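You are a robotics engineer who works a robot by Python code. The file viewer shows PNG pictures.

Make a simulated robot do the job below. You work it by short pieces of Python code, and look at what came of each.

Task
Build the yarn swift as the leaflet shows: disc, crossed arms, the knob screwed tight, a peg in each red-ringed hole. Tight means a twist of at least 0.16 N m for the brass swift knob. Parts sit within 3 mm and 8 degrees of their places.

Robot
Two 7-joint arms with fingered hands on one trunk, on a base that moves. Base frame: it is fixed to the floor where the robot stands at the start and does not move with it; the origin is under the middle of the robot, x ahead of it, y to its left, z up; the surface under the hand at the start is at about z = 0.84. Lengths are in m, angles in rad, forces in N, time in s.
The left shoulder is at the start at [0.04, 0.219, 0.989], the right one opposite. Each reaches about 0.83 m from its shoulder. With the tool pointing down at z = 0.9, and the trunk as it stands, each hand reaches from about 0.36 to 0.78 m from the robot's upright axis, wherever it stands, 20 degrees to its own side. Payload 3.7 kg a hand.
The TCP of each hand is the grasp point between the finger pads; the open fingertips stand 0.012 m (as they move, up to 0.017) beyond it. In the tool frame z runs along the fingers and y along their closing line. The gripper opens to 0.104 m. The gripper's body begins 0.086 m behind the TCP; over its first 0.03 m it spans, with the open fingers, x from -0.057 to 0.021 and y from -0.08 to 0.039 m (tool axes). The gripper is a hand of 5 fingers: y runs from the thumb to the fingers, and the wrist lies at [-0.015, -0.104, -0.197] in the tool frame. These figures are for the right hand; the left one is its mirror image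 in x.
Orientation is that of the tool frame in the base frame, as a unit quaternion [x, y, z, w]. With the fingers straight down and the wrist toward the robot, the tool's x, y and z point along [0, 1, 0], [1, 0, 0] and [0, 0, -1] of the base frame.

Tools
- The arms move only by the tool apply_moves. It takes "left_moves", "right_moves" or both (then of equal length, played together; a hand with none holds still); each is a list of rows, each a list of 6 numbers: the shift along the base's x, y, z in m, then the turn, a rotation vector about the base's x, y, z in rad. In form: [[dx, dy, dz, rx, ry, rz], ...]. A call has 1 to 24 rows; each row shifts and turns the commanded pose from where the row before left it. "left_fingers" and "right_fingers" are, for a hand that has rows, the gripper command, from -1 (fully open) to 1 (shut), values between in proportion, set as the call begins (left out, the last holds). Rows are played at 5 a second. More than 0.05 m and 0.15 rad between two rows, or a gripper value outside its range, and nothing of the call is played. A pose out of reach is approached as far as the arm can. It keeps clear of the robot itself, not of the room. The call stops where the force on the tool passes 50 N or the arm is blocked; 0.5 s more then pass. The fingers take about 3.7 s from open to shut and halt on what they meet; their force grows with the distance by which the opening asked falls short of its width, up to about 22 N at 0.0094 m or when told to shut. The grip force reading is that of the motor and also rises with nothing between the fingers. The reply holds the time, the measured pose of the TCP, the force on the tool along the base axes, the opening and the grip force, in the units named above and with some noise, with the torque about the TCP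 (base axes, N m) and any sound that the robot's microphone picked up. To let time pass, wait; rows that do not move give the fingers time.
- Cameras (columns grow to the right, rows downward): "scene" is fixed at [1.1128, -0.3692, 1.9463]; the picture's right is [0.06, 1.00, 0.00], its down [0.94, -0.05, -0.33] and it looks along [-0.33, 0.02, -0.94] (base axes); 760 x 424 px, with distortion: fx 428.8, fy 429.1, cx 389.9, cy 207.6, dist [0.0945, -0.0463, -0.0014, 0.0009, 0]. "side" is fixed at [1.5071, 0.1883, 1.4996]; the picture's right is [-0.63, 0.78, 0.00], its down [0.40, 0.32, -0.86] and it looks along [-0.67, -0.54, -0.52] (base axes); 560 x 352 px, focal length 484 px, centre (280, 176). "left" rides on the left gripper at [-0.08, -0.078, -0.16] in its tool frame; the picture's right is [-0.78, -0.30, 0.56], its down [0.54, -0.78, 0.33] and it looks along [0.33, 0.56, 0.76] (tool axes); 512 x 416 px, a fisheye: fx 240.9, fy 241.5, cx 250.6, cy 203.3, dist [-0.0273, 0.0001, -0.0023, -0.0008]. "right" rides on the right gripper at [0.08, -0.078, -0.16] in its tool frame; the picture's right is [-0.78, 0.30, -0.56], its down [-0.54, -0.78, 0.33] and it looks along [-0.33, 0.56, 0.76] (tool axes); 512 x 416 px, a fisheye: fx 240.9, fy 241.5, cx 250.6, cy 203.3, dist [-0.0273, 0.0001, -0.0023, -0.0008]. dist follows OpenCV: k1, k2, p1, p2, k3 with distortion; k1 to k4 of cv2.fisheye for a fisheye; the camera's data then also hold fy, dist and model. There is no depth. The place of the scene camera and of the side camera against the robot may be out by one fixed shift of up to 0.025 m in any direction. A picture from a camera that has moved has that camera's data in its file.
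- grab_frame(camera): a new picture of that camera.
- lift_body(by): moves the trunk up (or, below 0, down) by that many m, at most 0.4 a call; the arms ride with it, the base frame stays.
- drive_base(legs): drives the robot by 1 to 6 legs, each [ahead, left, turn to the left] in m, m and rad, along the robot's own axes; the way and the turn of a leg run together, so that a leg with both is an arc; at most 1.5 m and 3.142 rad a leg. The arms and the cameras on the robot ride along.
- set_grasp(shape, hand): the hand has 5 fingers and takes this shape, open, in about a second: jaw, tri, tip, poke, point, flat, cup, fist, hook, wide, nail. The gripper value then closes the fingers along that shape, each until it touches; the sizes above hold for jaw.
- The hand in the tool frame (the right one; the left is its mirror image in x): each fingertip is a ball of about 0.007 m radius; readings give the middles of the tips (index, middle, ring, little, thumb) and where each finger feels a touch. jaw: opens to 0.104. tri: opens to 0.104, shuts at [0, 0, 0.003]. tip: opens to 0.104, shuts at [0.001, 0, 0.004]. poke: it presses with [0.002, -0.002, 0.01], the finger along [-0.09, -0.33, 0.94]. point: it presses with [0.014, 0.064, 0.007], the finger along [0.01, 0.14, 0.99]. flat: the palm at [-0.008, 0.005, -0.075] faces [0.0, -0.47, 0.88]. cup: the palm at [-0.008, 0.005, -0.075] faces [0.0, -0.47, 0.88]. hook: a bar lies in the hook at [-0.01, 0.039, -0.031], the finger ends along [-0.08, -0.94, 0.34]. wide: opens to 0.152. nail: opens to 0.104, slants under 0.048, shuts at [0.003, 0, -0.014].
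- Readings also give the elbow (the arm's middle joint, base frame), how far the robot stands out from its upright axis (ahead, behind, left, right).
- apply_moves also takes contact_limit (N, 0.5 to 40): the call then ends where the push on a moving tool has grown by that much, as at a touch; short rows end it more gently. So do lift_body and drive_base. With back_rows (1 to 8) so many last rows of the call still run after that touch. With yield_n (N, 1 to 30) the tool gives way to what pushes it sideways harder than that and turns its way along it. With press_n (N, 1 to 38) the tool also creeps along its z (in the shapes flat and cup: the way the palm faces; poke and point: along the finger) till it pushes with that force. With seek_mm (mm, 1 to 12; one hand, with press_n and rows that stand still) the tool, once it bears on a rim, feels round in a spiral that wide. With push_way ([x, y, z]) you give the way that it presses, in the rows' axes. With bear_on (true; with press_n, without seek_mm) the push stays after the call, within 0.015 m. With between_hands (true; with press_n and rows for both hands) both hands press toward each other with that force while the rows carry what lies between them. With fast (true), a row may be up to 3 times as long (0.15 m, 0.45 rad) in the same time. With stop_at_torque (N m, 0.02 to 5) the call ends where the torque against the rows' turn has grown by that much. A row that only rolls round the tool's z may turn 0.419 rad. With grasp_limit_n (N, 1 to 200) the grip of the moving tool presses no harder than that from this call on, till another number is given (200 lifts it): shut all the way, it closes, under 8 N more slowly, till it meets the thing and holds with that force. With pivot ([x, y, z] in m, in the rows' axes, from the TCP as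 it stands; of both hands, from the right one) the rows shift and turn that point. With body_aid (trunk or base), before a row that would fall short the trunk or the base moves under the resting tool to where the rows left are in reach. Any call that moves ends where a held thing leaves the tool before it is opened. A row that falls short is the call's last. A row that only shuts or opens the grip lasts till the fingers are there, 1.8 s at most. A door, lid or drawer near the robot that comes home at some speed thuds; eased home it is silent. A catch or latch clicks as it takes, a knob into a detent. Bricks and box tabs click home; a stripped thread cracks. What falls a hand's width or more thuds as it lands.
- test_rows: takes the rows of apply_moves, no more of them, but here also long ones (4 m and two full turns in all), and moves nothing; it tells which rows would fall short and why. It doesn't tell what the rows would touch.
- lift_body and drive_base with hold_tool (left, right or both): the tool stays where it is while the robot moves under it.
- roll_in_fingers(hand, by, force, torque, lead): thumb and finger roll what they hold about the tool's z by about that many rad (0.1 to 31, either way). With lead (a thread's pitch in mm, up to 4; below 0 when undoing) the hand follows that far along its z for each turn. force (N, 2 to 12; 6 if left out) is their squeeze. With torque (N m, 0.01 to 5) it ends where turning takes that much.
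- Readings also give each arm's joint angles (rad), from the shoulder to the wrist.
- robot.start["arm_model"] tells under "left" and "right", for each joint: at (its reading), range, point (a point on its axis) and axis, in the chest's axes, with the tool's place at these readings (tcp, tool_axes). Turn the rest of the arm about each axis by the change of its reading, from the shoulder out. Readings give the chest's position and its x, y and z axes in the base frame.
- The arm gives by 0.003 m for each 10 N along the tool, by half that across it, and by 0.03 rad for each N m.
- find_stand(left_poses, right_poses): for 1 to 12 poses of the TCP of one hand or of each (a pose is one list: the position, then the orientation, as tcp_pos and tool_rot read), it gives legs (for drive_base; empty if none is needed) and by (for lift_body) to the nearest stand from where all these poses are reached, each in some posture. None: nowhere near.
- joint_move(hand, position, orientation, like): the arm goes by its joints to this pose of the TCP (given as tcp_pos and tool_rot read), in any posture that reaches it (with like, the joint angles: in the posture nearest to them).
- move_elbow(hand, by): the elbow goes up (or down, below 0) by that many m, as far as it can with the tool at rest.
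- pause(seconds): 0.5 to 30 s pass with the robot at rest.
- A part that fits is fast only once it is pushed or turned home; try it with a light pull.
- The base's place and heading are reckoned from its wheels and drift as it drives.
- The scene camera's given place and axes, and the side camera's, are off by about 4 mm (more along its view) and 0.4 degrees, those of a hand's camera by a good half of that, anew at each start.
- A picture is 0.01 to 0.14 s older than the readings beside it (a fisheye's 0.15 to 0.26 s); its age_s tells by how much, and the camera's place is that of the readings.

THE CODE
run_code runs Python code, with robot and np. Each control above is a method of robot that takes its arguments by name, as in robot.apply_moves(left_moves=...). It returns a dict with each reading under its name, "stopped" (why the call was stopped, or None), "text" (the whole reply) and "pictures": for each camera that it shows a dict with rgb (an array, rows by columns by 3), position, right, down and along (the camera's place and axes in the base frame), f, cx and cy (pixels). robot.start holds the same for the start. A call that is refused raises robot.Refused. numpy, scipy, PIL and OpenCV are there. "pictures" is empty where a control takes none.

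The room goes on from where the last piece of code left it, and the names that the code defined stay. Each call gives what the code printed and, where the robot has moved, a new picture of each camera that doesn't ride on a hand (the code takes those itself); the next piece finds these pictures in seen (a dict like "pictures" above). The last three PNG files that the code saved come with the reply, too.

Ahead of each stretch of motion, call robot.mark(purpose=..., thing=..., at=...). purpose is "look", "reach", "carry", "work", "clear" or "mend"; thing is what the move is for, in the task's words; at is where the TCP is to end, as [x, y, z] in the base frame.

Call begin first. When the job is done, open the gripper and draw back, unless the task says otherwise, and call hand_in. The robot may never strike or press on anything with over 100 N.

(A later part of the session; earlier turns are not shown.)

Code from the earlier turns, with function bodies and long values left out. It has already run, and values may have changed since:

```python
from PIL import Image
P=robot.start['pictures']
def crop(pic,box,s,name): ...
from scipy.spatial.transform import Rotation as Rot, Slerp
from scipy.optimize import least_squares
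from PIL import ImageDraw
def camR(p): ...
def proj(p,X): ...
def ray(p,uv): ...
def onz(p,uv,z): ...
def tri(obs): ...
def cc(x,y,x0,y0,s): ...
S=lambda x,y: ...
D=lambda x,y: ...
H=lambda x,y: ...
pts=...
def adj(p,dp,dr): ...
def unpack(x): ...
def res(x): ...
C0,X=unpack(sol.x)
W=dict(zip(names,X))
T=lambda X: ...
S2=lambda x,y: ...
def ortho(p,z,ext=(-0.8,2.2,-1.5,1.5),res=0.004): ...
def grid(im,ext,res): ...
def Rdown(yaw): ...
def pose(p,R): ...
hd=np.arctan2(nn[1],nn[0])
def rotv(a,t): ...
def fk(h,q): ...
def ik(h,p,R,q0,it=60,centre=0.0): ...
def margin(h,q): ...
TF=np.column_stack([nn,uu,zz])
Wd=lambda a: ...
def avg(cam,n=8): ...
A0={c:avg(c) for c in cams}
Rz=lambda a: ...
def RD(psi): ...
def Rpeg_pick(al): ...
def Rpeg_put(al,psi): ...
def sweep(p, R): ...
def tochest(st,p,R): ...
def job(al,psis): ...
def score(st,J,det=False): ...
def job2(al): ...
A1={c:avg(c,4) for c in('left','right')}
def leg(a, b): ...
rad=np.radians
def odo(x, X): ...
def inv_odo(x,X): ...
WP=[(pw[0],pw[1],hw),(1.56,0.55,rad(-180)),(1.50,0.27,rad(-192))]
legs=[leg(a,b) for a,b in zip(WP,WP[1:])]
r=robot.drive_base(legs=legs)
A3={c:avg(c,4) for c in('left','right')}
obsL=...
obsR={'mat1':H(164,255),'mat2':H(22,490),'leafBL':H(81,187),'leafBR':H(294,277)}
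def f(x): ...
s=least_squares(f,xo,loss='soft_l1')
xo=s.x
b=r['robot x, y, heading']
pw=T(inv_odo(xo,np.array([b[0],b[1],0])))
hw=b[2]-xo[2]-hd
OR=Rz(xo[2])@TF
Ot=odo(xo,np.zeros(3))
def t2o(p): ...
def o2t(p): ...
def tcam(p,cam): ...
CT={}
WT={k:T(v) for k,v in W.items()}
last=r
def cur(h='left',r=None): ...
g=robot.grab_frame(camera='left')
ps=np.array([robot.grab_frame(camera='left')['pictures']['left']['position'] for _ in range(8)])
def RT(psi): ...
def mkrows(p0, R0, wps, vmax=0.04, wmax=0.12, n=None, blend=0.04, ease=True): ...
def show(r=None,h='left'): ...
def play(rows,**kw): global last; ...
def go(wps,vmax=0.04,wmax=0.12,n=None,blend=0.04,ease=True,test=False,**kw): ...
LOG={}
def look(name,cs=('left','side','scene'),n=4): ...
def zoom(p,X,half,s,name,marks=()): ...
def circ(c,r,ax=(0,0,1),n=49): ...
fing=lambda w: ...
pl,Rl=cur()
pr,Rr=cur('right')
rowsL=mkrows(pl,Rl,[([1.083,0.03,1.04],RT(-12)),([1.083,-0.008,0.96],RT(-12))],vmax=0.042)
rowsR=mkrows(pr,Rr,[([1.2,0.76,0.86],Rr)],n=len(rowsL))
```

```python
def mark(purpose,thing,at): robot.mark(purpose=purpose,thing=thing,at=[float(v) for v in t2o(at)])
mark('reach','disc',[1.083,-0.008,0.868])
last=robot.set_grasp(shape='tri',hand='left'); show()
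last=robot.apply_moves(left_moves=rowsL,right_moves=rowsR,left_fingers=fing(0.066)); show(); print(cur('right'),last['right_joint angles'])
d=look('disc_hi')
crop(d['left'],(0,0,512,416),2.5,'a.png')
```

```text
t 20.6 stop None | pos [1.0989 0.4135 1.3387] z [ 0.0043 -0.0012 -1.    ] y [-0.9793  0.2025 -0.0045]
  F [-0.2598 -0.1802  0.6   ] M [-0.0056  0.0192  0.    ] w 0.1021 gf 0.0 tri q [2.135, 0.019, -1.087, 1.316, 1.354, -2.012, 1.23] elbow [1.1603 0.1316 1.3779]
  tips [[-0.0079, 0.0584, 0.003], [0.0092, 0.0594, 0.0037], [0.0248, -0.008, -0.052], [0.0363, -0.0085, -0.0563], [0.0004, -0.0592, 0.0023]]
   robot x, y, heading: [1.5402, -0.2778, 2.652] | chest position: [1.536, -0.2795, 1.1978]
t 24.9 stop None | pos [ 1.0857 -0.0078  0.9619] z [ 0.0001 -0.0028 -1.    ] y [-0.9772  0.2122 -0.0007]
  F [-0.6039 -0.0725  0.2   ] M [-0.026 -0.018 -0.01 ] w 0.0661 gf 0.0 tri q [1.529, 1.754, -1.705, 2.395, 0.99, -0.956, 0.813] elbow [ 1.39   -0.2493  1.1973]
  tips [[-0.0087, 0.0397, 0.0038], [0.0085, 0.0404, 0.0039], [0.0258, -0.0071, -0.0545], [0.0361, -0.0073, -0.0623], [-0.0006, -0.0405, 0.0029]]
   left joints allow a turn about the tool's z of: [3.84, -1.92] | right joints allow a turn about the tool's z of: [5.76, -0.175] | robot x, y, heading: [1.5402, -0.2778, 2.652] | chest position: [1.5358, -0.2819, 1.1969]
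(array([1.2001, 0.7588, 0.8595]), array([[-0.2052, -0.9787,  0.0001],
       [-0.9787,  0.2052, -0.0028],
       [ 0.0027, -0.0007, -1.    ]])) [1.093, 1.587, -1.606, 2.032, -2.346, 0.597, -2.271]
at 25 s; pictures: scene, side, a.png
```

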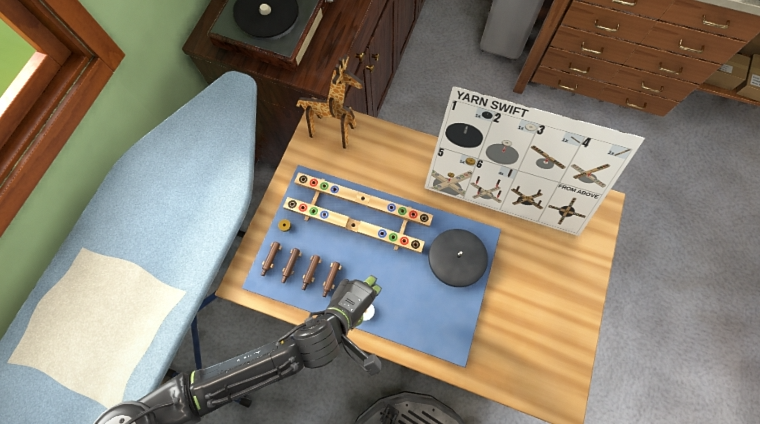

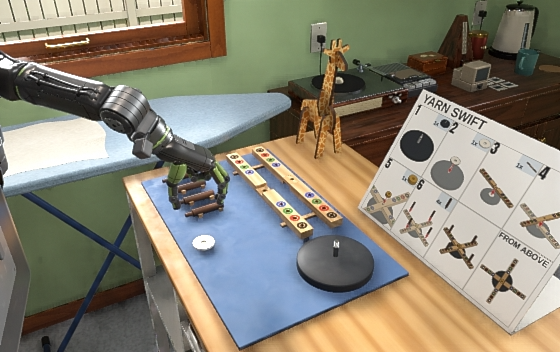

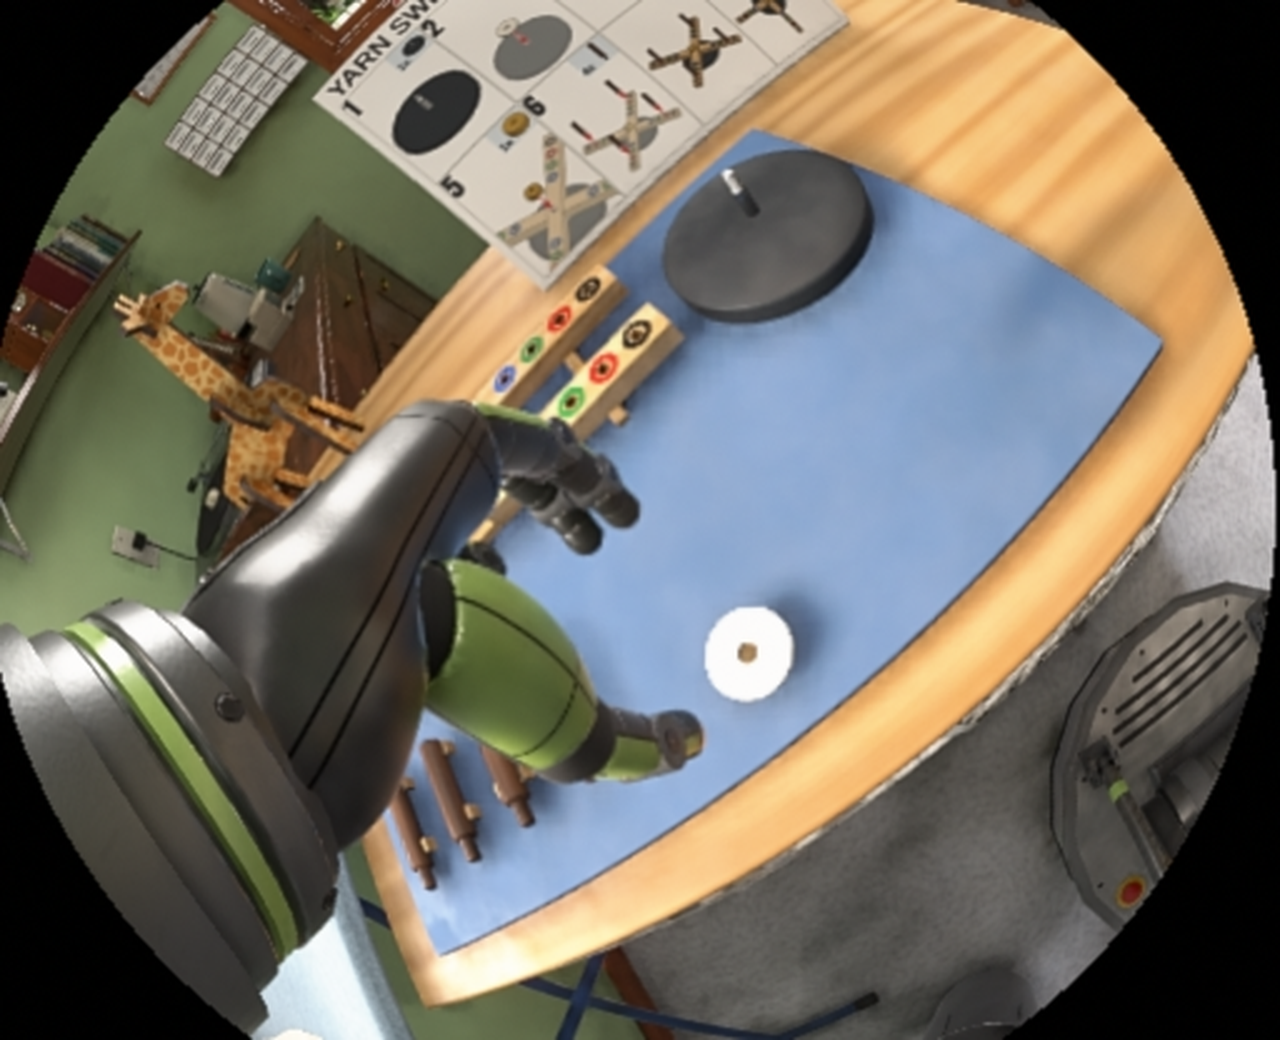

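```python
def camintool(pic,p,R): return R.T@(pic['position']-p), camR(pic)@R
s0=robot.start
print(camintool(P['left'],np.array(s0['left_tcp_pos']),Rot.from_quat(s0['left_tool_rot']).as_matrix()))
print(camintool(A3['left'],np.array(r['left_tcp_pos']),Rot.from_quat(r['left_tool_rot']).as_matrix()))
print(camintool(d['left'],*d['pose']))
print(camintool(last['pictures']['left'],np.array(last['left_tcp_pos']),Rot.from_quat(last['left_tool_rot']).as_matrix()) if 'left' in last['pictures'] else last['pictures'].keys())
def tipsW(d): p,R=d['pose']; return np.array(d['r']['left_fingertips'])@R.T+p
def ball(p,c,r=0.007): return circ(c,r,c-p['position'])
L=d['left']; tw=tipsW(d)
zoom(L,(265,245),75,8,'a.png',[ball(L,t) for t in tw[[0,1,4]]]+[WT['disc'],circ(WT['disc'],0.023)])
zoom(L,(275,115),(95,70),7,'b.png',[WT[k] for k in WT])
zoom(d['side'],(205,205),60,9,'c.png',[ball(d['side'],t) for t in tw[[0,1,4]]]+[WT['disc'],circ(WT['disc'],0.023)])
```

```text
(array([-0.0806, -0.0791, -0.1586]), array([[-0.7756, -0.2983,  0.5563],
       [ 0.5366, -0.7757,  0.3322],
       [ 0.3325,  0.5562,  0.7617]]))
(array([-0.0803, -0.0786, -0.1584]), array([[-0.7737, -0.2976,  0.5593],
       [ 0.5379, -0.7751,  0.3317],
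       [ 0.3348,  0.5574,  0.7597]]))
(array([-0.0797, -0.0791, -0.159 ]), array([[-0.7771, -0.2944,  0.5563],
       [ 0.533 , -0.7779,  0.3328],
       [ 0.3348,  0.5551,  0.7614]]))
dict_keys([])
a.png origin 190 170 scale 8
b.png origin 180 45 scale 7
c.png origin 145 145 scale 9
at 25 s; pictures: a.png, b.png, c.png
```

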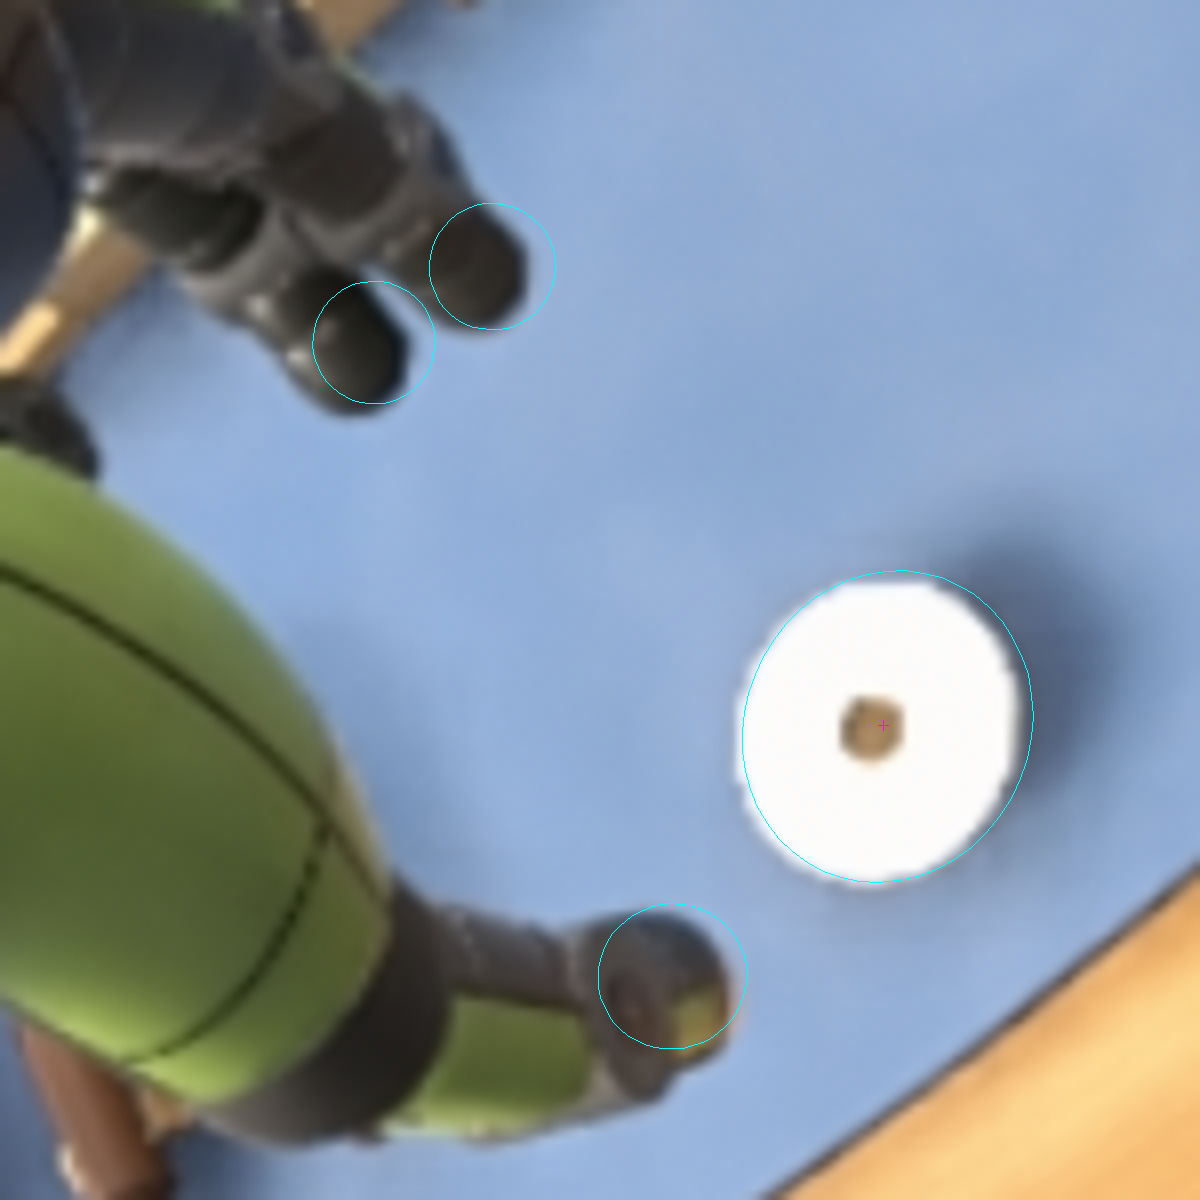

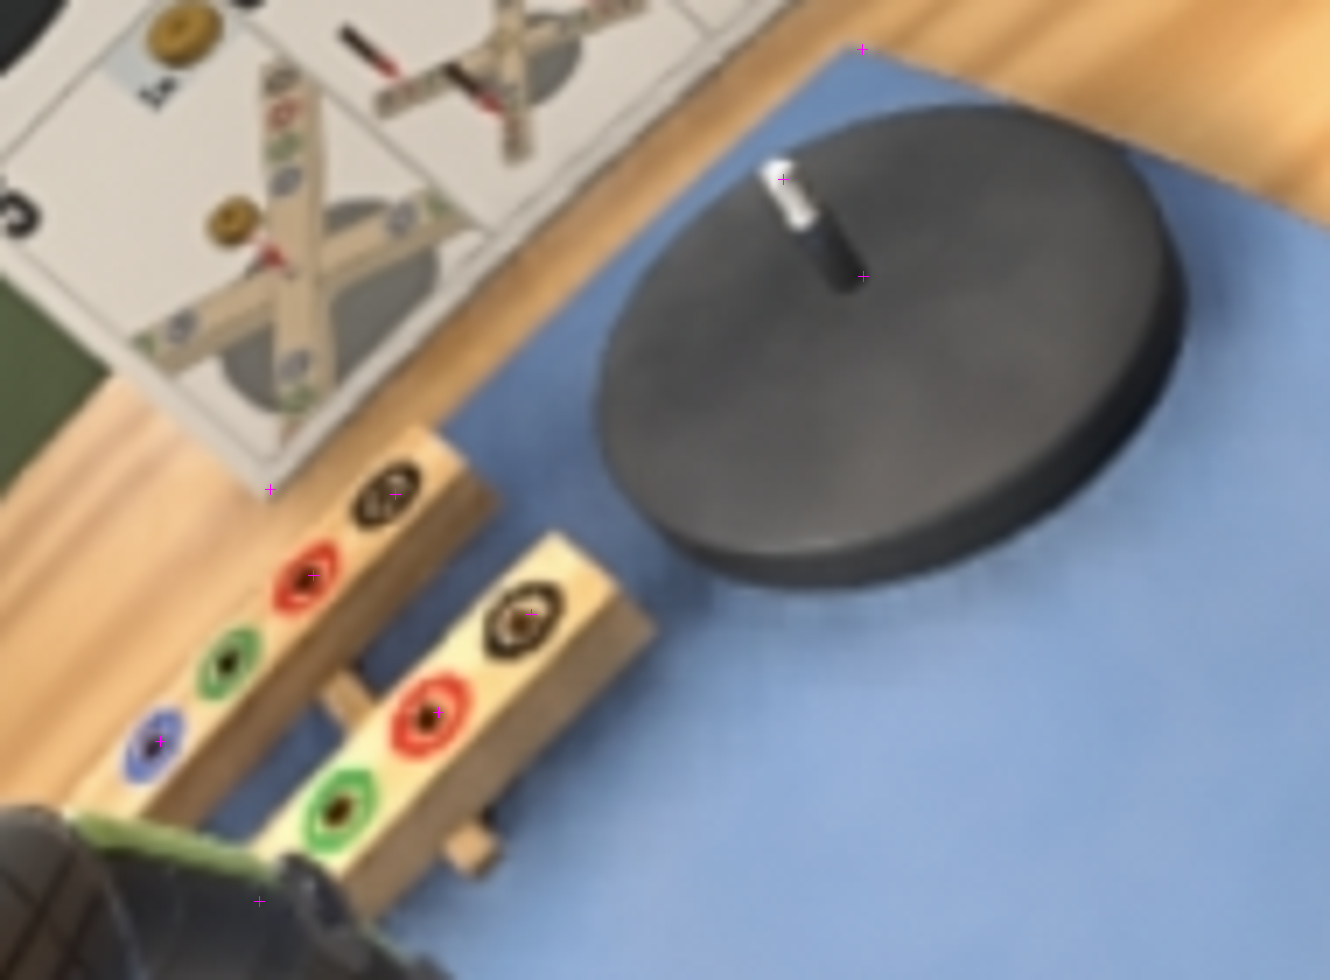

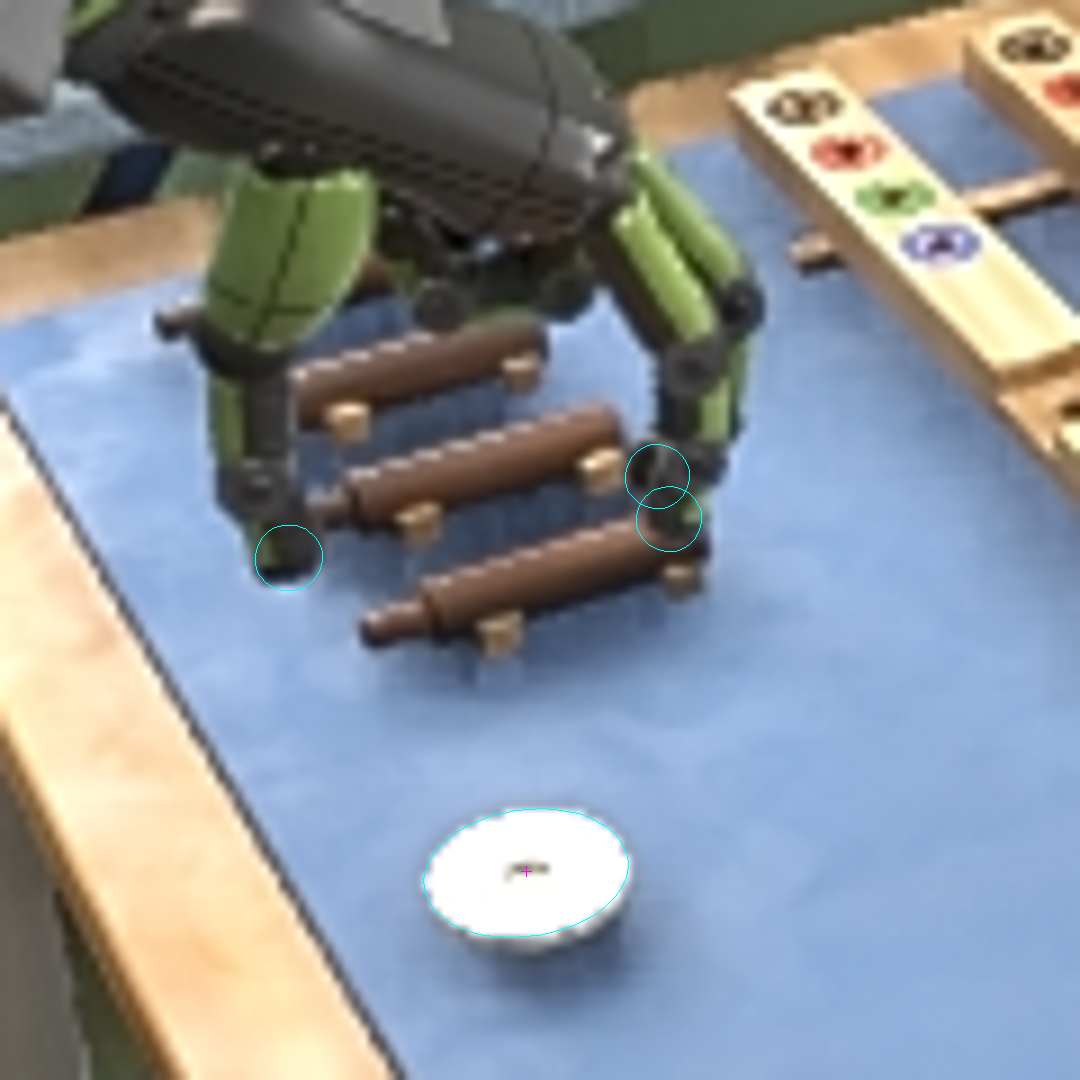

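```python
from scipy.ndimage import map_coordinates, gaussian_filter
def samp(p,X,order=3):
    uv=proj(p,X); im=p.get('f32',p['rgb'])
    x0=max(0,int(uv[:,0].min())-8); y0=max(0,int(uv[:,1].min())-8); sub=im[y0:int(uv[:,1].max())+9,x0:int(uv[:,0].max())+9].astype(float)
    return np.stack([map_coordinates(sub[...,c],[uv[:,1]-y0,uv[:,0]-x0],order=order,mode='nearest') for c in range(3)],1)
def symc(p,X0,r0=0.0075,r1=0.013,search=0.004,angs=None):
    rr=np.linspace(r0,r1,8); aa=np.linspace(0,np.pi,24,endpoint=False) if angs is None else angs
    dd=np.array([[r*np.cos(a),r*np.sin(a),0] for r in rr for a in aa]); X0=np.array(X0,float)
    def f(x):
        c=X0+[x[0]/1000,x[1]/1000,0]; v=samp(p,np.vstack([c+dd,c-dd])); return (v[:len(dd)]-v[len(dd):]).ravel()
    g=np.linspace(-search*1000,search*1000,5); x0=min(((a,b) for a in g for b in g),key=lambda x:(f(x)**2).sum())
    s=least_squares(f,np.array(x0)+0.01,diff_step=None,loss='soft_l1',f_scale=10,x_scale=1.0)
    c=X0+[s.x[0]/1000,s.x[1]/1000,0]; return c,proj(p,c)[0],float(np.sqrt((s.fun**2).mean()))
def tcam0(p):
    q=dict(p); q['position']=TF.T@p['position']; q['right'],q['down'],q['along']=camR(p)@TF; return q
ringu={'k1':0.17,'r1':0.14,'g1':0.11,'b1':0.08,'b2':-0.08,'g2':-0.11,'r2':-0.14,'k2':-0.17}
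RP={a+'_'+k:np.array([n_,-0.112+v,0.876]) for a,n_ in(('A',0.8885),('B',0.8138)) for k,v in ringu.items()}
views={'scene':(tcam(A0['scene'],'scene'),list(RP)),'side':(tcam(A0['side'],'side'),list(RP)),
 'L0':(tcam0(A0['left']),[k for k in RP if k!='B_k1']),'L1':(tcam0(A1['left']),[k for k in RP if k!='B_k2']),
 'Ld':(L,['A_k1','A_r1','A_g1','B_k1','B_r1','B_g1','B_b1']),'L3':(tcam(A3['left'],'left'),[k for k in RP if k[-1]=='2'])}
OBS={}
for v,(p,ks) in views.items():
    for k in ks:
        c,uv,e=symc(p,RP[k]); OBS[v,k]=uv; print(v,k,np.round((c-RP[k])[:2]*1000,1),round(e,1),end=' ; ')
    c,uv,e=symc(p,WT['disc'],0.018,0.027); OBS[v,'disc']=uv; print('disc',c,e)
    print()
```

```text
scene A_k1 [ 0.5 -0.3] 16.7 ; scene A_r1 [ 0.5 -0.3] 16.0 ; scene A_g1 [ 0.6 -0.2] 11.1 ; scene A_b1 [ 0.3 -0.1] 15.5 ; scene A_b2 [0.2 0.4] 9.0 ; scene A_g2 [-0.   0.4] 10.4 ; scene A_r2 [0.  0.5] 13.3 ; scene A_k2 [-0.1  0.6] 11.1 ; scene B_k1 [ 0.2 -0.3] 18.2 ; scene B_r1 [ 0.3 -0.1] 12.5 ; scene B_g1 [ 0.2 -0.1] 11.0 ; scene B_b1 [0.2 0.1] 11.7 ; scene B_b2 [-0.   0.4] 12.1 ; scene B_g2 [0.2 0.5] 12.4 ; scene B_r2 [0.  0.7] 14.0 ; scene B_k2 [0.1 0.5] 16.2 ; disc [ 1.0834 -0.0092  0.8624] 28.25204037689565

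side A_k1 [0.5 0.4] 16.4 ; side A_r1 [0.5 0.3] 17.9 ; side A_g1 [0.2 0.4] 17.5 ; side A_b1 [0.2 0.4] 18.3 ; side A_b2 [-0.4  0. ] 21.0 ; side A_g2 [-0.5  0.4] 14.9 ; side A_r2 [-0.3  0.3] 24.0 ; side A_k2 [-0.3  0.1] 27.7 ; side B_k1 [0.4 0.5] 22.5 ; side B_r1 [0.1 0.6] 15.6 ; side B_g1 [0.  0.4] 14.0 ; side B_b1 [0.  0.6] 18.6 ; side B_b2 [-0.1  0.7] 23.2 ; side B_g2 [0.4 0.8] 15.3 ; side B_r2 [-0.2  0.4] 9.3 ; side B_k2 [-0.5  0.2] 29.5 ; disc [ 1.0831 -0.0085  0.8624] 29.19422724441131

L0 A_k1 [-1.8 -1.5] 16.3 ; L0 A_r1 [-2.3 -1.3] 11.3 ; L0 A_g1 [-1.8 -1.1] 12.5 ; L0 A_b1 [-2.  -1.1] 9.5 ; L0 A_b2 [-1.1 -0.8] 12.6 ; L0 A_g2 [-0.9 -0.5] 14.3 ; L0 A_r2 [-0.9 -0.5] 10.8 ; L0 A_k2 [-0.8 -0.5] 12.3 ; L0 B_r1 [-2.2 -1.7] 9.9 ; L0 B_g1 [-2.1 -1.4] 12.0 ; L0 B_b1 [-1.9 -1.6] 10.8 ; L0 B_b2 [-1.2 -1.2] 14.4 ; L0 B_g2 [-0.9 -0.8] 10.9 ; L0 B_r2 [-0.9 -0.8] 8.2 ; L0 B_k2 [-0.6 -1. ] 16.2 ; disc [ 1.0803 -0.0095  0.8624] 23.058993076178183

L1 A_k1 [ 0.4 -1.4] 17.9 ; L1 A_r1 [ 0.5 -1. ] 14.4 ; L1 A_g1 [ 0.5 -1.3] 15.6 ; L1 A_b1 [ 0.2 -1.2] 14.3 ; L1 A_b2 [ 0.7 -0.7] 11.9 ; L1 A_g2 [ 1.1 -1.2] 13.1 ; L1 A_r2 [ 0.8 -0.9] 9.7 ; L1 A_k2 [ 1.3 -0.9] 16.2 ; L1 B_k1 [-0.1 -1.5] 9.1 ; L1 B_r1 [ 0.1 -1.5] 8.9 ; L1 B_g1 [ 0.2 -1.2] 10.8 ; L1 B_b1 [-0.  -1.5] 10.9 ; L1 B_b2 [ 0.7 -1.3] 9.9 ; L1 B_g2 [ 0.9 -1.6] 9.3 ; L1 B_r2 [ 1.  -1.1] 12.4 ; disc [ 1.0838 -0.0097  0.8624] 13.269180075184169

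Ld A_k1 [-0.7 -2.5] 21.1 ; Ld A_r1 [-0.6 -2.4] 10.9 ; Ld A_g1 [-0.8 -2. ] 21.2 ; Ld B_k1 [-1.  -2.7] 11.3 ; Ld B_r1 [-1.1 -2.5] 12.7 ; Ld B_g1 [-0.5 -2.4] 10.1 ; Ld B_b1 [-1.1 -2.2] 12.3 ; disc [ 1.0824 -0.0107  0.8624] 34.848036109756215

L3 A_b2 [-1.1  3.1] 11.5 ; L3 A_g2 [-0.5  2.3] 13.5 ; L3 A_r2 [0.1 2.8] 12.5 ; L3 A_k2 [-0.6  3.1] 17.4 ; L3 B_b2 [-0.1  2.2] 18.8 ; L3 B_g2 [-0.2  2.1] 15.7 ; L3 B_r2 [0.6 3.2] 13.0 ; L3 B_k2 [0.2 2.3] 9.1 ; disc [ 1.0817 -0.0095  0.8624] 17.650620923062508
at 25 s; pictures: none, as the robot has not moved
```

```python
RAW={v:p for v,(p,_) in views.items()}; GRP={'L0':'old','L1':'old','Ld':'new','L3':'new'}
Za=lambda x,y:cc(x,y,190,170,8); Zb=lambda x,y:cc(x,y,180,45,7); Zc=lambda x,y:cc(x,y,145,145,9)
for k in('mat1','mat2','mat3','leafBL','leafBR','knob'):
    for c in('scene','side'): OBS[c,k]=pts[k][c]
    OBS['L3',k]=obsL[k]
OBS['Ld','mat1']=Zb(850,42); OBS['Ld','mat2']=H(1163,343); OBS['Ld','mat3']=H(440,957); OBS['Ld','leafBL']=Zb(265,501); OBS['Ld','leafBR']=H(850,22)
OBS['L0','knob']=pts['knob']['left']; OBS['L1','knob']=H(1078,222); OBS['L1','mat1']=H(748,431); OBS['L1','mat2']=H(726,247); OBS['L1','mat3']=H(1046,149)
FIX=[('Ld',tw[0],Za(466,271),1.0),('Ld',tw[1],Za(349,354),1.0),('Ld',tw[4],Za(658,984),1.0),('side',tw[4],Zc(283,549),0.6),('side',tw[0],Zc(672,510),0.8)]
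def mount(p,m):
    M=camR(p); return adj(p,M.T@m[:3],M.T@m[3:])
def runBA(verbose=True):
    ks=sorted({k for _,k in OBS}); vs=list(GRP)
    Xi=np.array([PT[k] for k in ks]); nv=len(vs)
    def cams_(x):
        C={'scene':adj(RAW['scene'],x[6:9],x[9:12]),'side':adj(RAW['side'],x[12:15],x[15:18])}
        for i,v in enumerate(vs):
            q=mount(RAW[v],x[:6]); e=x[21+6*i:27+6*i]; q=adj(q,e[:3],e[3:])
            if GRP[v]=='old':
                c=np.array([0.9,0,0]); q=adj(q,Rz(x[20])@(q['position']-c)+c-q['position']+[x[18],x[19],0],[0,0,x[20]])
            C[v]=q
        return C
    byv={v:[k for k in ks if (v,k) in OBS] for v in RAW}
    def f(x):
        C=cams_(x); X=dict(zip(ks,Xi+x[21+6*nv:].reshape(-1,3)))
        r=[x[:3]/0.0016,x[3:6]/0.003,x[6:9]/0.006,x[9:12]/0.006,x[12:15]/0.006,x[15:18]/0.006,x[18:21]/0.05,(x[21:21+6*nv].reshape(-1,6)/([0.0003]*3+[0.0007]*3)).ravel()]
        for v,kk in byv.items():
            if kk: r.append(((proj(C[v],[X[k] for k in kk])-[OBS[v,k] for k in kk])/np.array([0.15 if (k[1]=='_' or k=='disc') else 0.5 for k in kk])[:,None]).ravel())
        for v,Xf,uv,sg in FIX: r.append((proj(C[v],Xf)[0]-uv)/sg)
        zs=np.array([X[k][2] for k in RP]); r.append((zs-zs.mean())/0.0003)
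        return np.concatenate(r)
    s=least_squares(f,np.zeros(21+6*nv+Xi.size),loss='soft_l1',x_scale=0.001)
    C=cams_(s.x); X=dict(zip(ks,Xi+s.x[21+6*nv:].reshape(-1,3)))
    if verbose:
        cov=np.linalg.inv(s.jac.T@s.jac)
        print('rms',np.sqrt((s.fun**2).mean()),'mount',s.x[:6]*1000,'+-',np.sqrt(np.diag(cov))[:6]*1000); print(s.x[6:21]*1000); print(np.round(s.x[21:21+6*nv].reshape(-1,6)*1000,2))
        for v,Xf,uv,sg in FIX: print(v,np.round(proj(C[v],Xf)[0]-uv,1),end=' ')
        print()
    return s.x[:6],C,X
PT={**WT,**RP}
MNT,CB,XB=runBA()
for k in XB: print(k,XB[k])
print(A3['left']['position'])
```

```text
Traceback (most recent call last):
  File "code19", line 6, in <module>
    OBS['L3',k]=obsL[k]
                ~~~~^^^
KeyError: 'leafBL'
at 25 s; pictures: none, as the robot has not moved
```

```python
for k in('mat1','mat2','mat3','leafBL','leafBR','knob'):
    for c in('scene','side'): OBS[c,k]=pts[k][c]
    if k in obsL: OBS['L3',k]=obsL[k]
OBS['Ld','mat1']=Zb(850,42); OBS['Ld','mat2']=H(1163,343); OBS['Ld','mat3']=H(440,957); OBS['Ld','leafBL']=Zb(265,501); OBS['Ld','leafBR']=H(850,22)
OBS['L0','knob']=pts['knob']['left']; OBS['L1','knob']=H(1078,222); OBS['L1','mat1']=H(748,431); OBS['L1','mat2']=H(726,247); OBS['L1','mat3']=H(1046,149)
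FIX=[('Ld',tw[0],Za(466,271),1.0),('Ld',tw[1],Za(349,354),1.0),('Ld',tw[4],Za(658,984),1.0),('side',tw[4],Zc(283,549),0.6),('side',tw[0],Zc(672,510),0.8)]
def mount(p,m):
    M=camR(p); return adj(p,M.T@m[:3],M.T@m[3:])
def runBA(verbose=True):
    ks=sorted({k for _,k in OBS}); vs=list(GRP)
    Xi=np.array([PT[k] for k in ks]); nv=len(vs)
    def cams_(x):
        C={'scene':adj(RAW['scene'],x[6:9],x[9:12]),'side':adj(RAW['side'],x[12:15],x[15:18])}
        for i,v in enumerate(vs):
            q=mount(RAW[v],x[:6]); e=x[21+6*i:27+6*i]; q=adj(q,e[:3],e[3:])
            if GRP[v]=='old':
                c=np.array([0.9,0,0]); q=adj(q,Rz(x[20])@(q['position']-c)+c-q['position']+[x[18],x[19],0],[0,0,x[20]])
            C[v]=q
        return C
    byv={v:[k for k in ks if (v,k) in OBS] for v in RAW}
    def f(x):
        C=cams_(x); X=dict(zip(ks,Xi+x[21+6*nv:].reshape(-1,3)))
        r=[x[:3]/0.0016,x[3:6]/0.003,x[6:9]/0.006,x[9:12]/0.006,x[12:15]/0.006,x[15:18]/0.006,x[18:21]/0.05,(x[21:21+6*nv].reshape(-1,6)/([0.0003]*3+[0.0007]*3)).ravel()]
        for v,kk in byv.items():
            if kk: r.append(((proj(C[v],[X[k] for k in kk])-[OBS[v,k] for k in kk])/np.array([0.15 if (k[1]=='_' or k=='disc') else 0.5 for k in kk])[:,None]).ravel())
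        for v,Xf,uv,sg in FIX: r.append((proj(C[v],Xf)[0]-uv)/sg)
        zs=np.array([X[k][2] for k in RP]); r.append((zs-zs.mean())/0.0003)
        return np.concatenate(r)
    s=least_squares(f,np.zeros(21+6*nv+Xi.size),loss='soft_l1',x_scale=0.001,max_nfev=40)
    C=cams_(s.x); X=dict(zip(ks,Xi+s.x[21+6*nv:].reshape(-1,3)))
    if verbose:
        cov=np.linalg.inv(s.jac.T@s.jac)
        print('rms',np.sqrt((s.fun**2).mean()),'mount',s.x[:6]*1000,'+-',np.sqrt(np.diag(cov))[:6]*1000); print(s.x[6:21]*1000); print(np.round(s.x[21:21+6*nv].reshape(-1,6)*1000,2))
        for v,Xf,uv,sg in FIX: print(v,np.round(proj(C[v],Xf)[0]-uv,1),end=' ')
        print()
    return s.x[:6],C,X
PT={**WT,**RP}
MNT,CB,XB=runBA()
for k in XB: print(k,XB[k])
print(A3['left']['position'])
```

```text
rms 0.420651348254871 mount [ 2.3587 -1.0069  0.6063 -1.9746 -0.7159  1.8339] +- [0.7406 0.7071 1.2249 1.2159 1.403  1.7225]
[-1.0335  0.5426 -3.1381 -0.5821  0.0857  1.3159  0.2601 -2.4861 -2.057   1.9619  2.3562  0.4071  0.992   1.9316 -2.5573]
[[ 0.07  0.05  0.13  0.16 -0.93 -0.03]
 [-0.07 -0.05 -0.1  -0.22  0.64  0.03]
 [-0.05  0.04 -0.13  0.05 -0.24 -0.35]
 [ 0.04  0.01  0.06 -0.29  0.14  0.35]]
Ld [0.6 0.1] Ld [ 0.5 -0.7] Ld [-1.1  0.2] side [0.4 0.2] side [-0.4  0.3] 
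A_b1 [ 0.8881 -0.0324  0.8739]
A_b2 [ 0.888  -0.1918  0.874 ]
A_g1 [ 0.8882 -0.0024  0.874 ]
A_g2 [ 0.888  -0.2217  0.874 ]
A_k1 [0.8883 0.0573 0.874 ]
A_k2 [ 0.8881 -0.2815  0.874 ]
A_r1 [0.8882 0.0274 0.874 ]
A_r2 [ 0.8881 -0.2517  0.8739]
B_b1 [ 0.8132 -0.0324  0.874 ]
B_b2 [ 0.8133 -0.192   0.874 ]
B_g1 [ 0.8134 -0.0025  0.874 ]
B_g2 [ 0.8136 -0.2218  0.8739]
B_k1 [0.8134 0.0571 0.874 ]
B_k2 [ 0.8135 -0.2817  0.874 ]
B_r1 [0.8133 0.0273 0.874 ]
B_r2 [ 0.8135 -0.2516  0.874 ]
disc [ 1.0824 -0.0094  0.8599]
knob [ 0.9446 -0.2826  0.8634]
leafBL [0.721  0.0308 0.8455]
leafBR [0.7197 0.4491 0.8437]
mat1 [0.7701 0.256  0.8476]
mat2 [1.1262 0.2561 0.8474]
mat3 [ 1.1263 -0.3207  0.8466]
[ 1.2927 -0.0013  1.498 ]
at 25 s; pictures: none, as the robot has not moved
```

```python
def fixcam(p,c):
    if c=='left': return mount(p,MNT)
    q=dict(p)
    for k in('position','right','down','along'): q[k]=CB[c][k]
    return q
def look(name,cs=('left','side','scene'),n=4):
    d={}
    for c in cs:
        d['raw_'+c]=tcam(avg(c,n),c); d[c]=fixcam(d['raw_'+c],c)
    d['pose']=cur(); d['r']={k:v for k,v in last.items() if k!='pictures'}; LOG[name]=d; return d
d=look('disc_hi',n=8)
def strip(ims,name):
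    w=sum(i.width for i in ims); h=max(i.height for i in ims); o=Image.new('RGB',(w,h)); x=0
    for i in ims: o.paste(i,(x,0)); x+=i.width
    o.save(name)
def edgepts(p,c,r,angs,wd=0.004,ch=None):
    out=[]
    for a in np.radians(angs):
        e=np.array([np.cos(a),np.sin(a),0]); t=np.linspace(r-wd,r+wd,81); v=samp(p,np.array(c)+np.outer(t,e))
        g=np.linalg.norm(np.gradient(v,axis=0),axis=1) if ch is None else np.abs(np.gradient(v@np.array(ch,float)))
        i=g.argmax(); w=np.clip(g-0.5*g[i],0,None)*(np.abs(np.arange(81)-i)<25); out.append(proj(p,np.array(c)+(t@w/w.sum())*e)[0])
    return out
def fitcirc(obs,c,r,fixz=False,fixr=False):
    rays=[(p['position'],ray(p,uv)) for p,uvs in obs for uv in uvs]; O=np.array([a for a,b in rays]); Dd=np.array([b for a,b in rays])
    def f(x):
        z=c[2] if fixz else x[2]; X=O+Dd*((z-O[:,2])/Dd[:,2])[:,None]; return (np.hypot(X[:,0]-x[0],X[:,1]-x[1])-(r if fixr else x[3]))*1000
    s=least_squares(f,[*c,r],loss='soft_l1',f_scale=0.3,x_scale=0.001); return s.x,round(float(np.sqrt((s.fun**2).mean())),2)
bc=np.array([0.881,0.168,0.872])
def farside(p,c,half=80): 
    v=np.array(c)-p['position']; a=np.degrees(np.arctan2(v[1],v[0])); return a+np.linspace(-half,half,25)
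for it in range(2):
    ob=[(d[c],edgepts(d[c],bc,0.075,farside(d[c],bc),0.006)) for c in('left','side','scene')]
    x,e=fitcirc(ob,bc,0.075); bc=x[:3]; print('base top',x,e)
dc=XB['disc'].copy()
ob=[(d[c],edgepts(d[c],dc,0.0225,farside(d[c],dc),0.004)) for c in('left','side')]+[(CB['scene'],edgepts(CB['scene'],dc,0.0225,farside(CB['scene'],dc),0.005))]
x,e=fitcirc(ob,dc,0.0225); print('disc top',x,e)
mk=[circ([*bc[:2],z],r_) for z,r_ in((bc[2],0.005),(bc[2]+0.02,0.005),(bc[2]+0.036,0.004))]
pc3=[*bc[:2],0.89]
strip([zoom(d['left'],pc3,18,16,None,mk),zoom(d['side'],pc3,18,16,None,mk),zoom(CB['L0'],pc3,12,24,None,mk)],'a.png')
strip([zoom(d['left'],pc3,18,16,None),zoom(d['side'],pc3,18,16,None),zoom(CB['L0'],pc3,12,24,None)],'b.png')
mk=[circ([*dc[:2],z],0.022) for z in(0.861,0.857)]
strip([zoom(d['left'],dc,24,12,None,mk),zoom(d['side'],dc,18,16,None,mk),zoom(CB['L0'],dc,12,24,None,mk)],'c.png')
```

```text
base top [0.8819 0.1695 0.8715 0.0726] 3.54
base top [0.8816 0.1694 0.8689 0.0732] 3.41
disc top [ 1.0823 -0.0092  0.8605  0.022 ] 0.38
at 25 s; pictures: a.png, b.png, c.png
```

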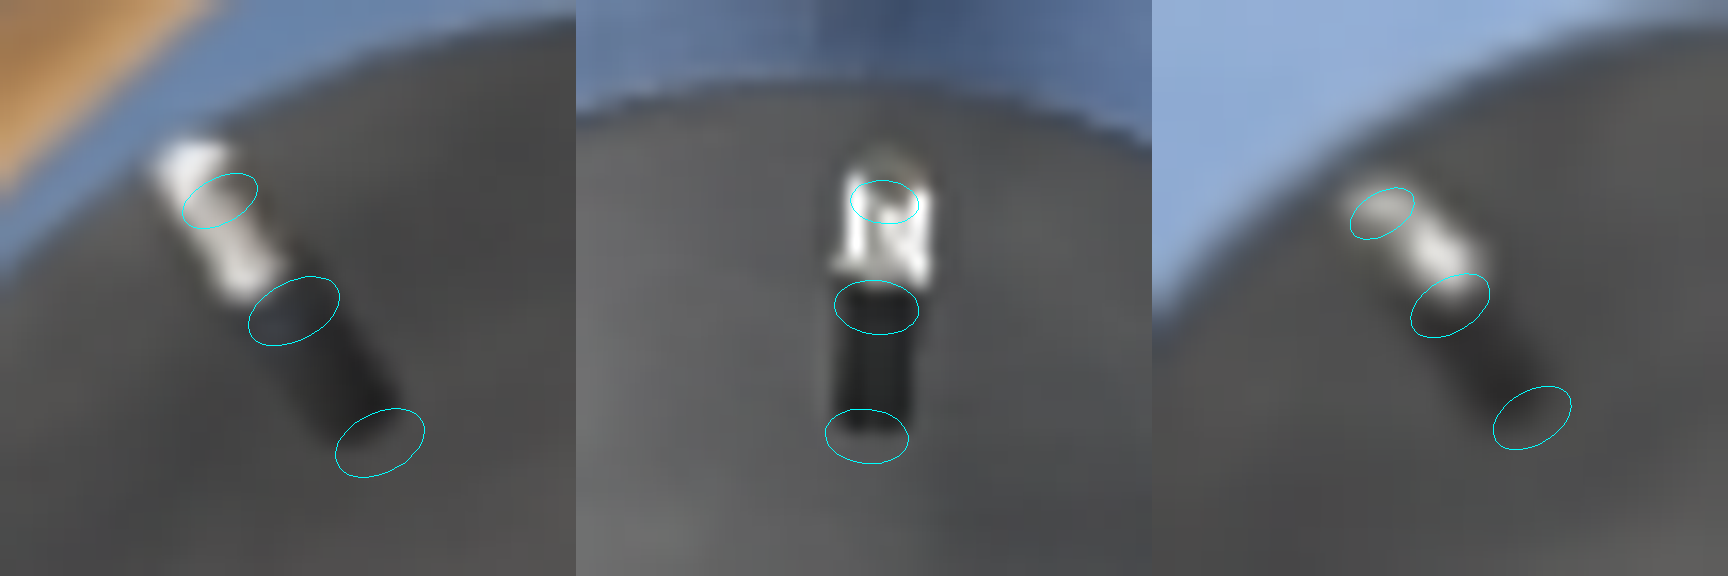

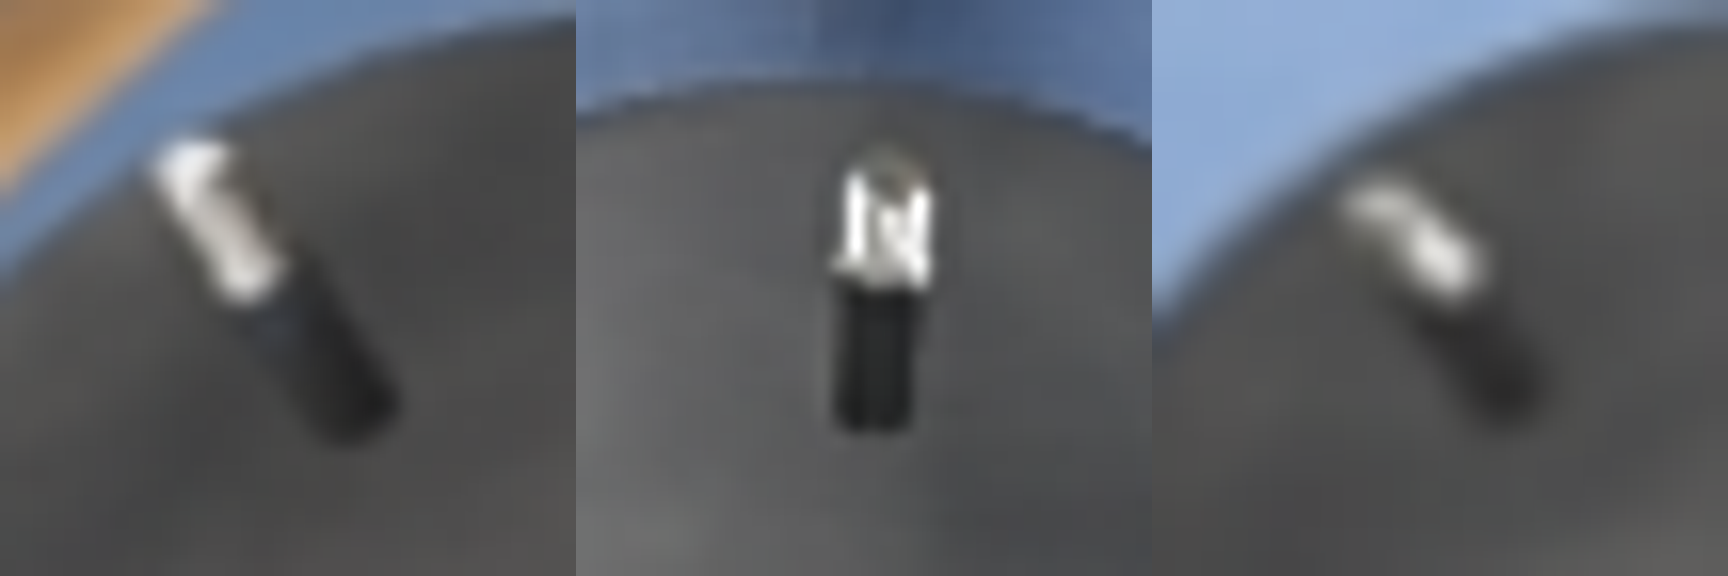

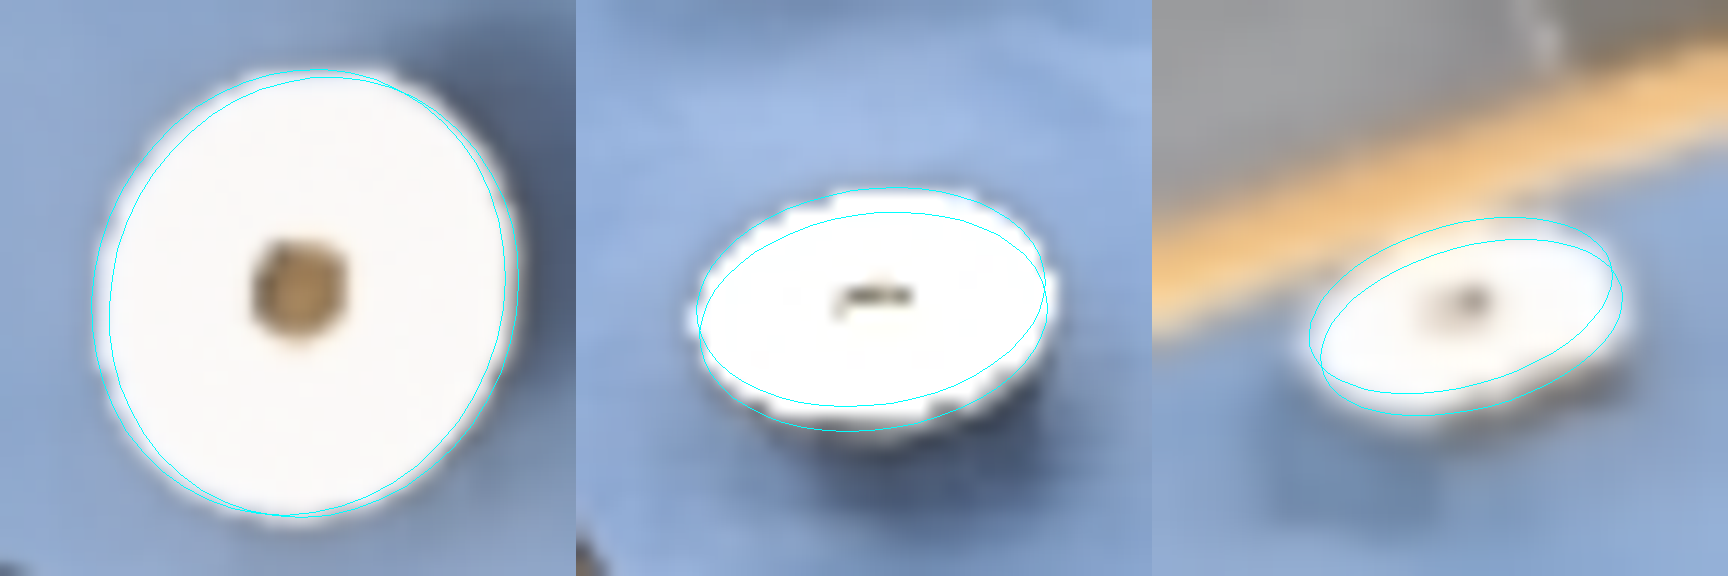

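```python
CIT=[camintool(P['left'],np.array(s0['left_tcp_pos']),Rot.from_quat(s0['left_tool_rot']).as_matrix())]
def campose(d):
    c=np.mean([a for a,b in CIT],0); M=Rot.from_matrix([b for a,b in CIT]).mean().as_matrix()
    R=camR(d['raw_left']).T@M; return d['raw_left']['position']-R@c,R
go([([1.0823,-0.0092,0.874],RT(-12))],vmax=0.025,left_fingers=fing(0.058))
p1,R1=cur(); 
d=look('disc_lo'); CIT.append(camintool(d['raw_left'],*d['pose'])); print(CIT[-1][0],campose(d)[0])
print(symc(d['left'],[1.0823,-0.0092,0.8595],0.018,0.027))
tw=tipsW(d); mk=[circ([1.0823,-0.0092,z],0.022) for z in(0.8605,0.8555)]
strip([zoom(d['left'],dc,70,6,None,mk+[ball(d['left'],t) for t in tw[[0,1,4]]]),zoom(d['side'],dc,35,12,None,mk+[ball(d['side'],t) for t in tw[[0,1,4]]])],'a.png')
```

```text
t 26.5 stop None | pos [ 1.0825 -0.0094  0.8726] z [ 0.0001 -0.0028 -1.    ] y [-0.9772  0.2122 -0.0007]
  F [-0.0327  0.824  -0.1   ] M [-0.0124  0.0068  0.01  ] w 0.057 gf 0.0 tri q [1.365, 1.646, -1.901, 2.283, 0.597, -0.742, 1.075] elbow [ 1.3592 -0.2468  1.1936]
  tips [[-0.0092, 0.0351, 0.0032], [0.0091, 0.0367, 0.0054], [0.0258, -0.0071, -0.0545], [0.0374, -0.0082, -0.0622], [0.0004, -0.0367, 0.0025]]
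   left joints allow a turn about the tool's z of: [0.349, -2.094] | robot x, y, heading: [1.5402, -0.2778, 2.652] | chest position: [1.5357, -0.2818, 1.1969]
[-0.0798 -0.0777 -0.1595] [ 1.0819 -0.0098  0.873 ]
(array([ 1.0833, -0.0082,  0.8595]), array([262.6895, 250.5145]), 44.03374285716446)
at 27 s; pictures: scene, side, a.png
```

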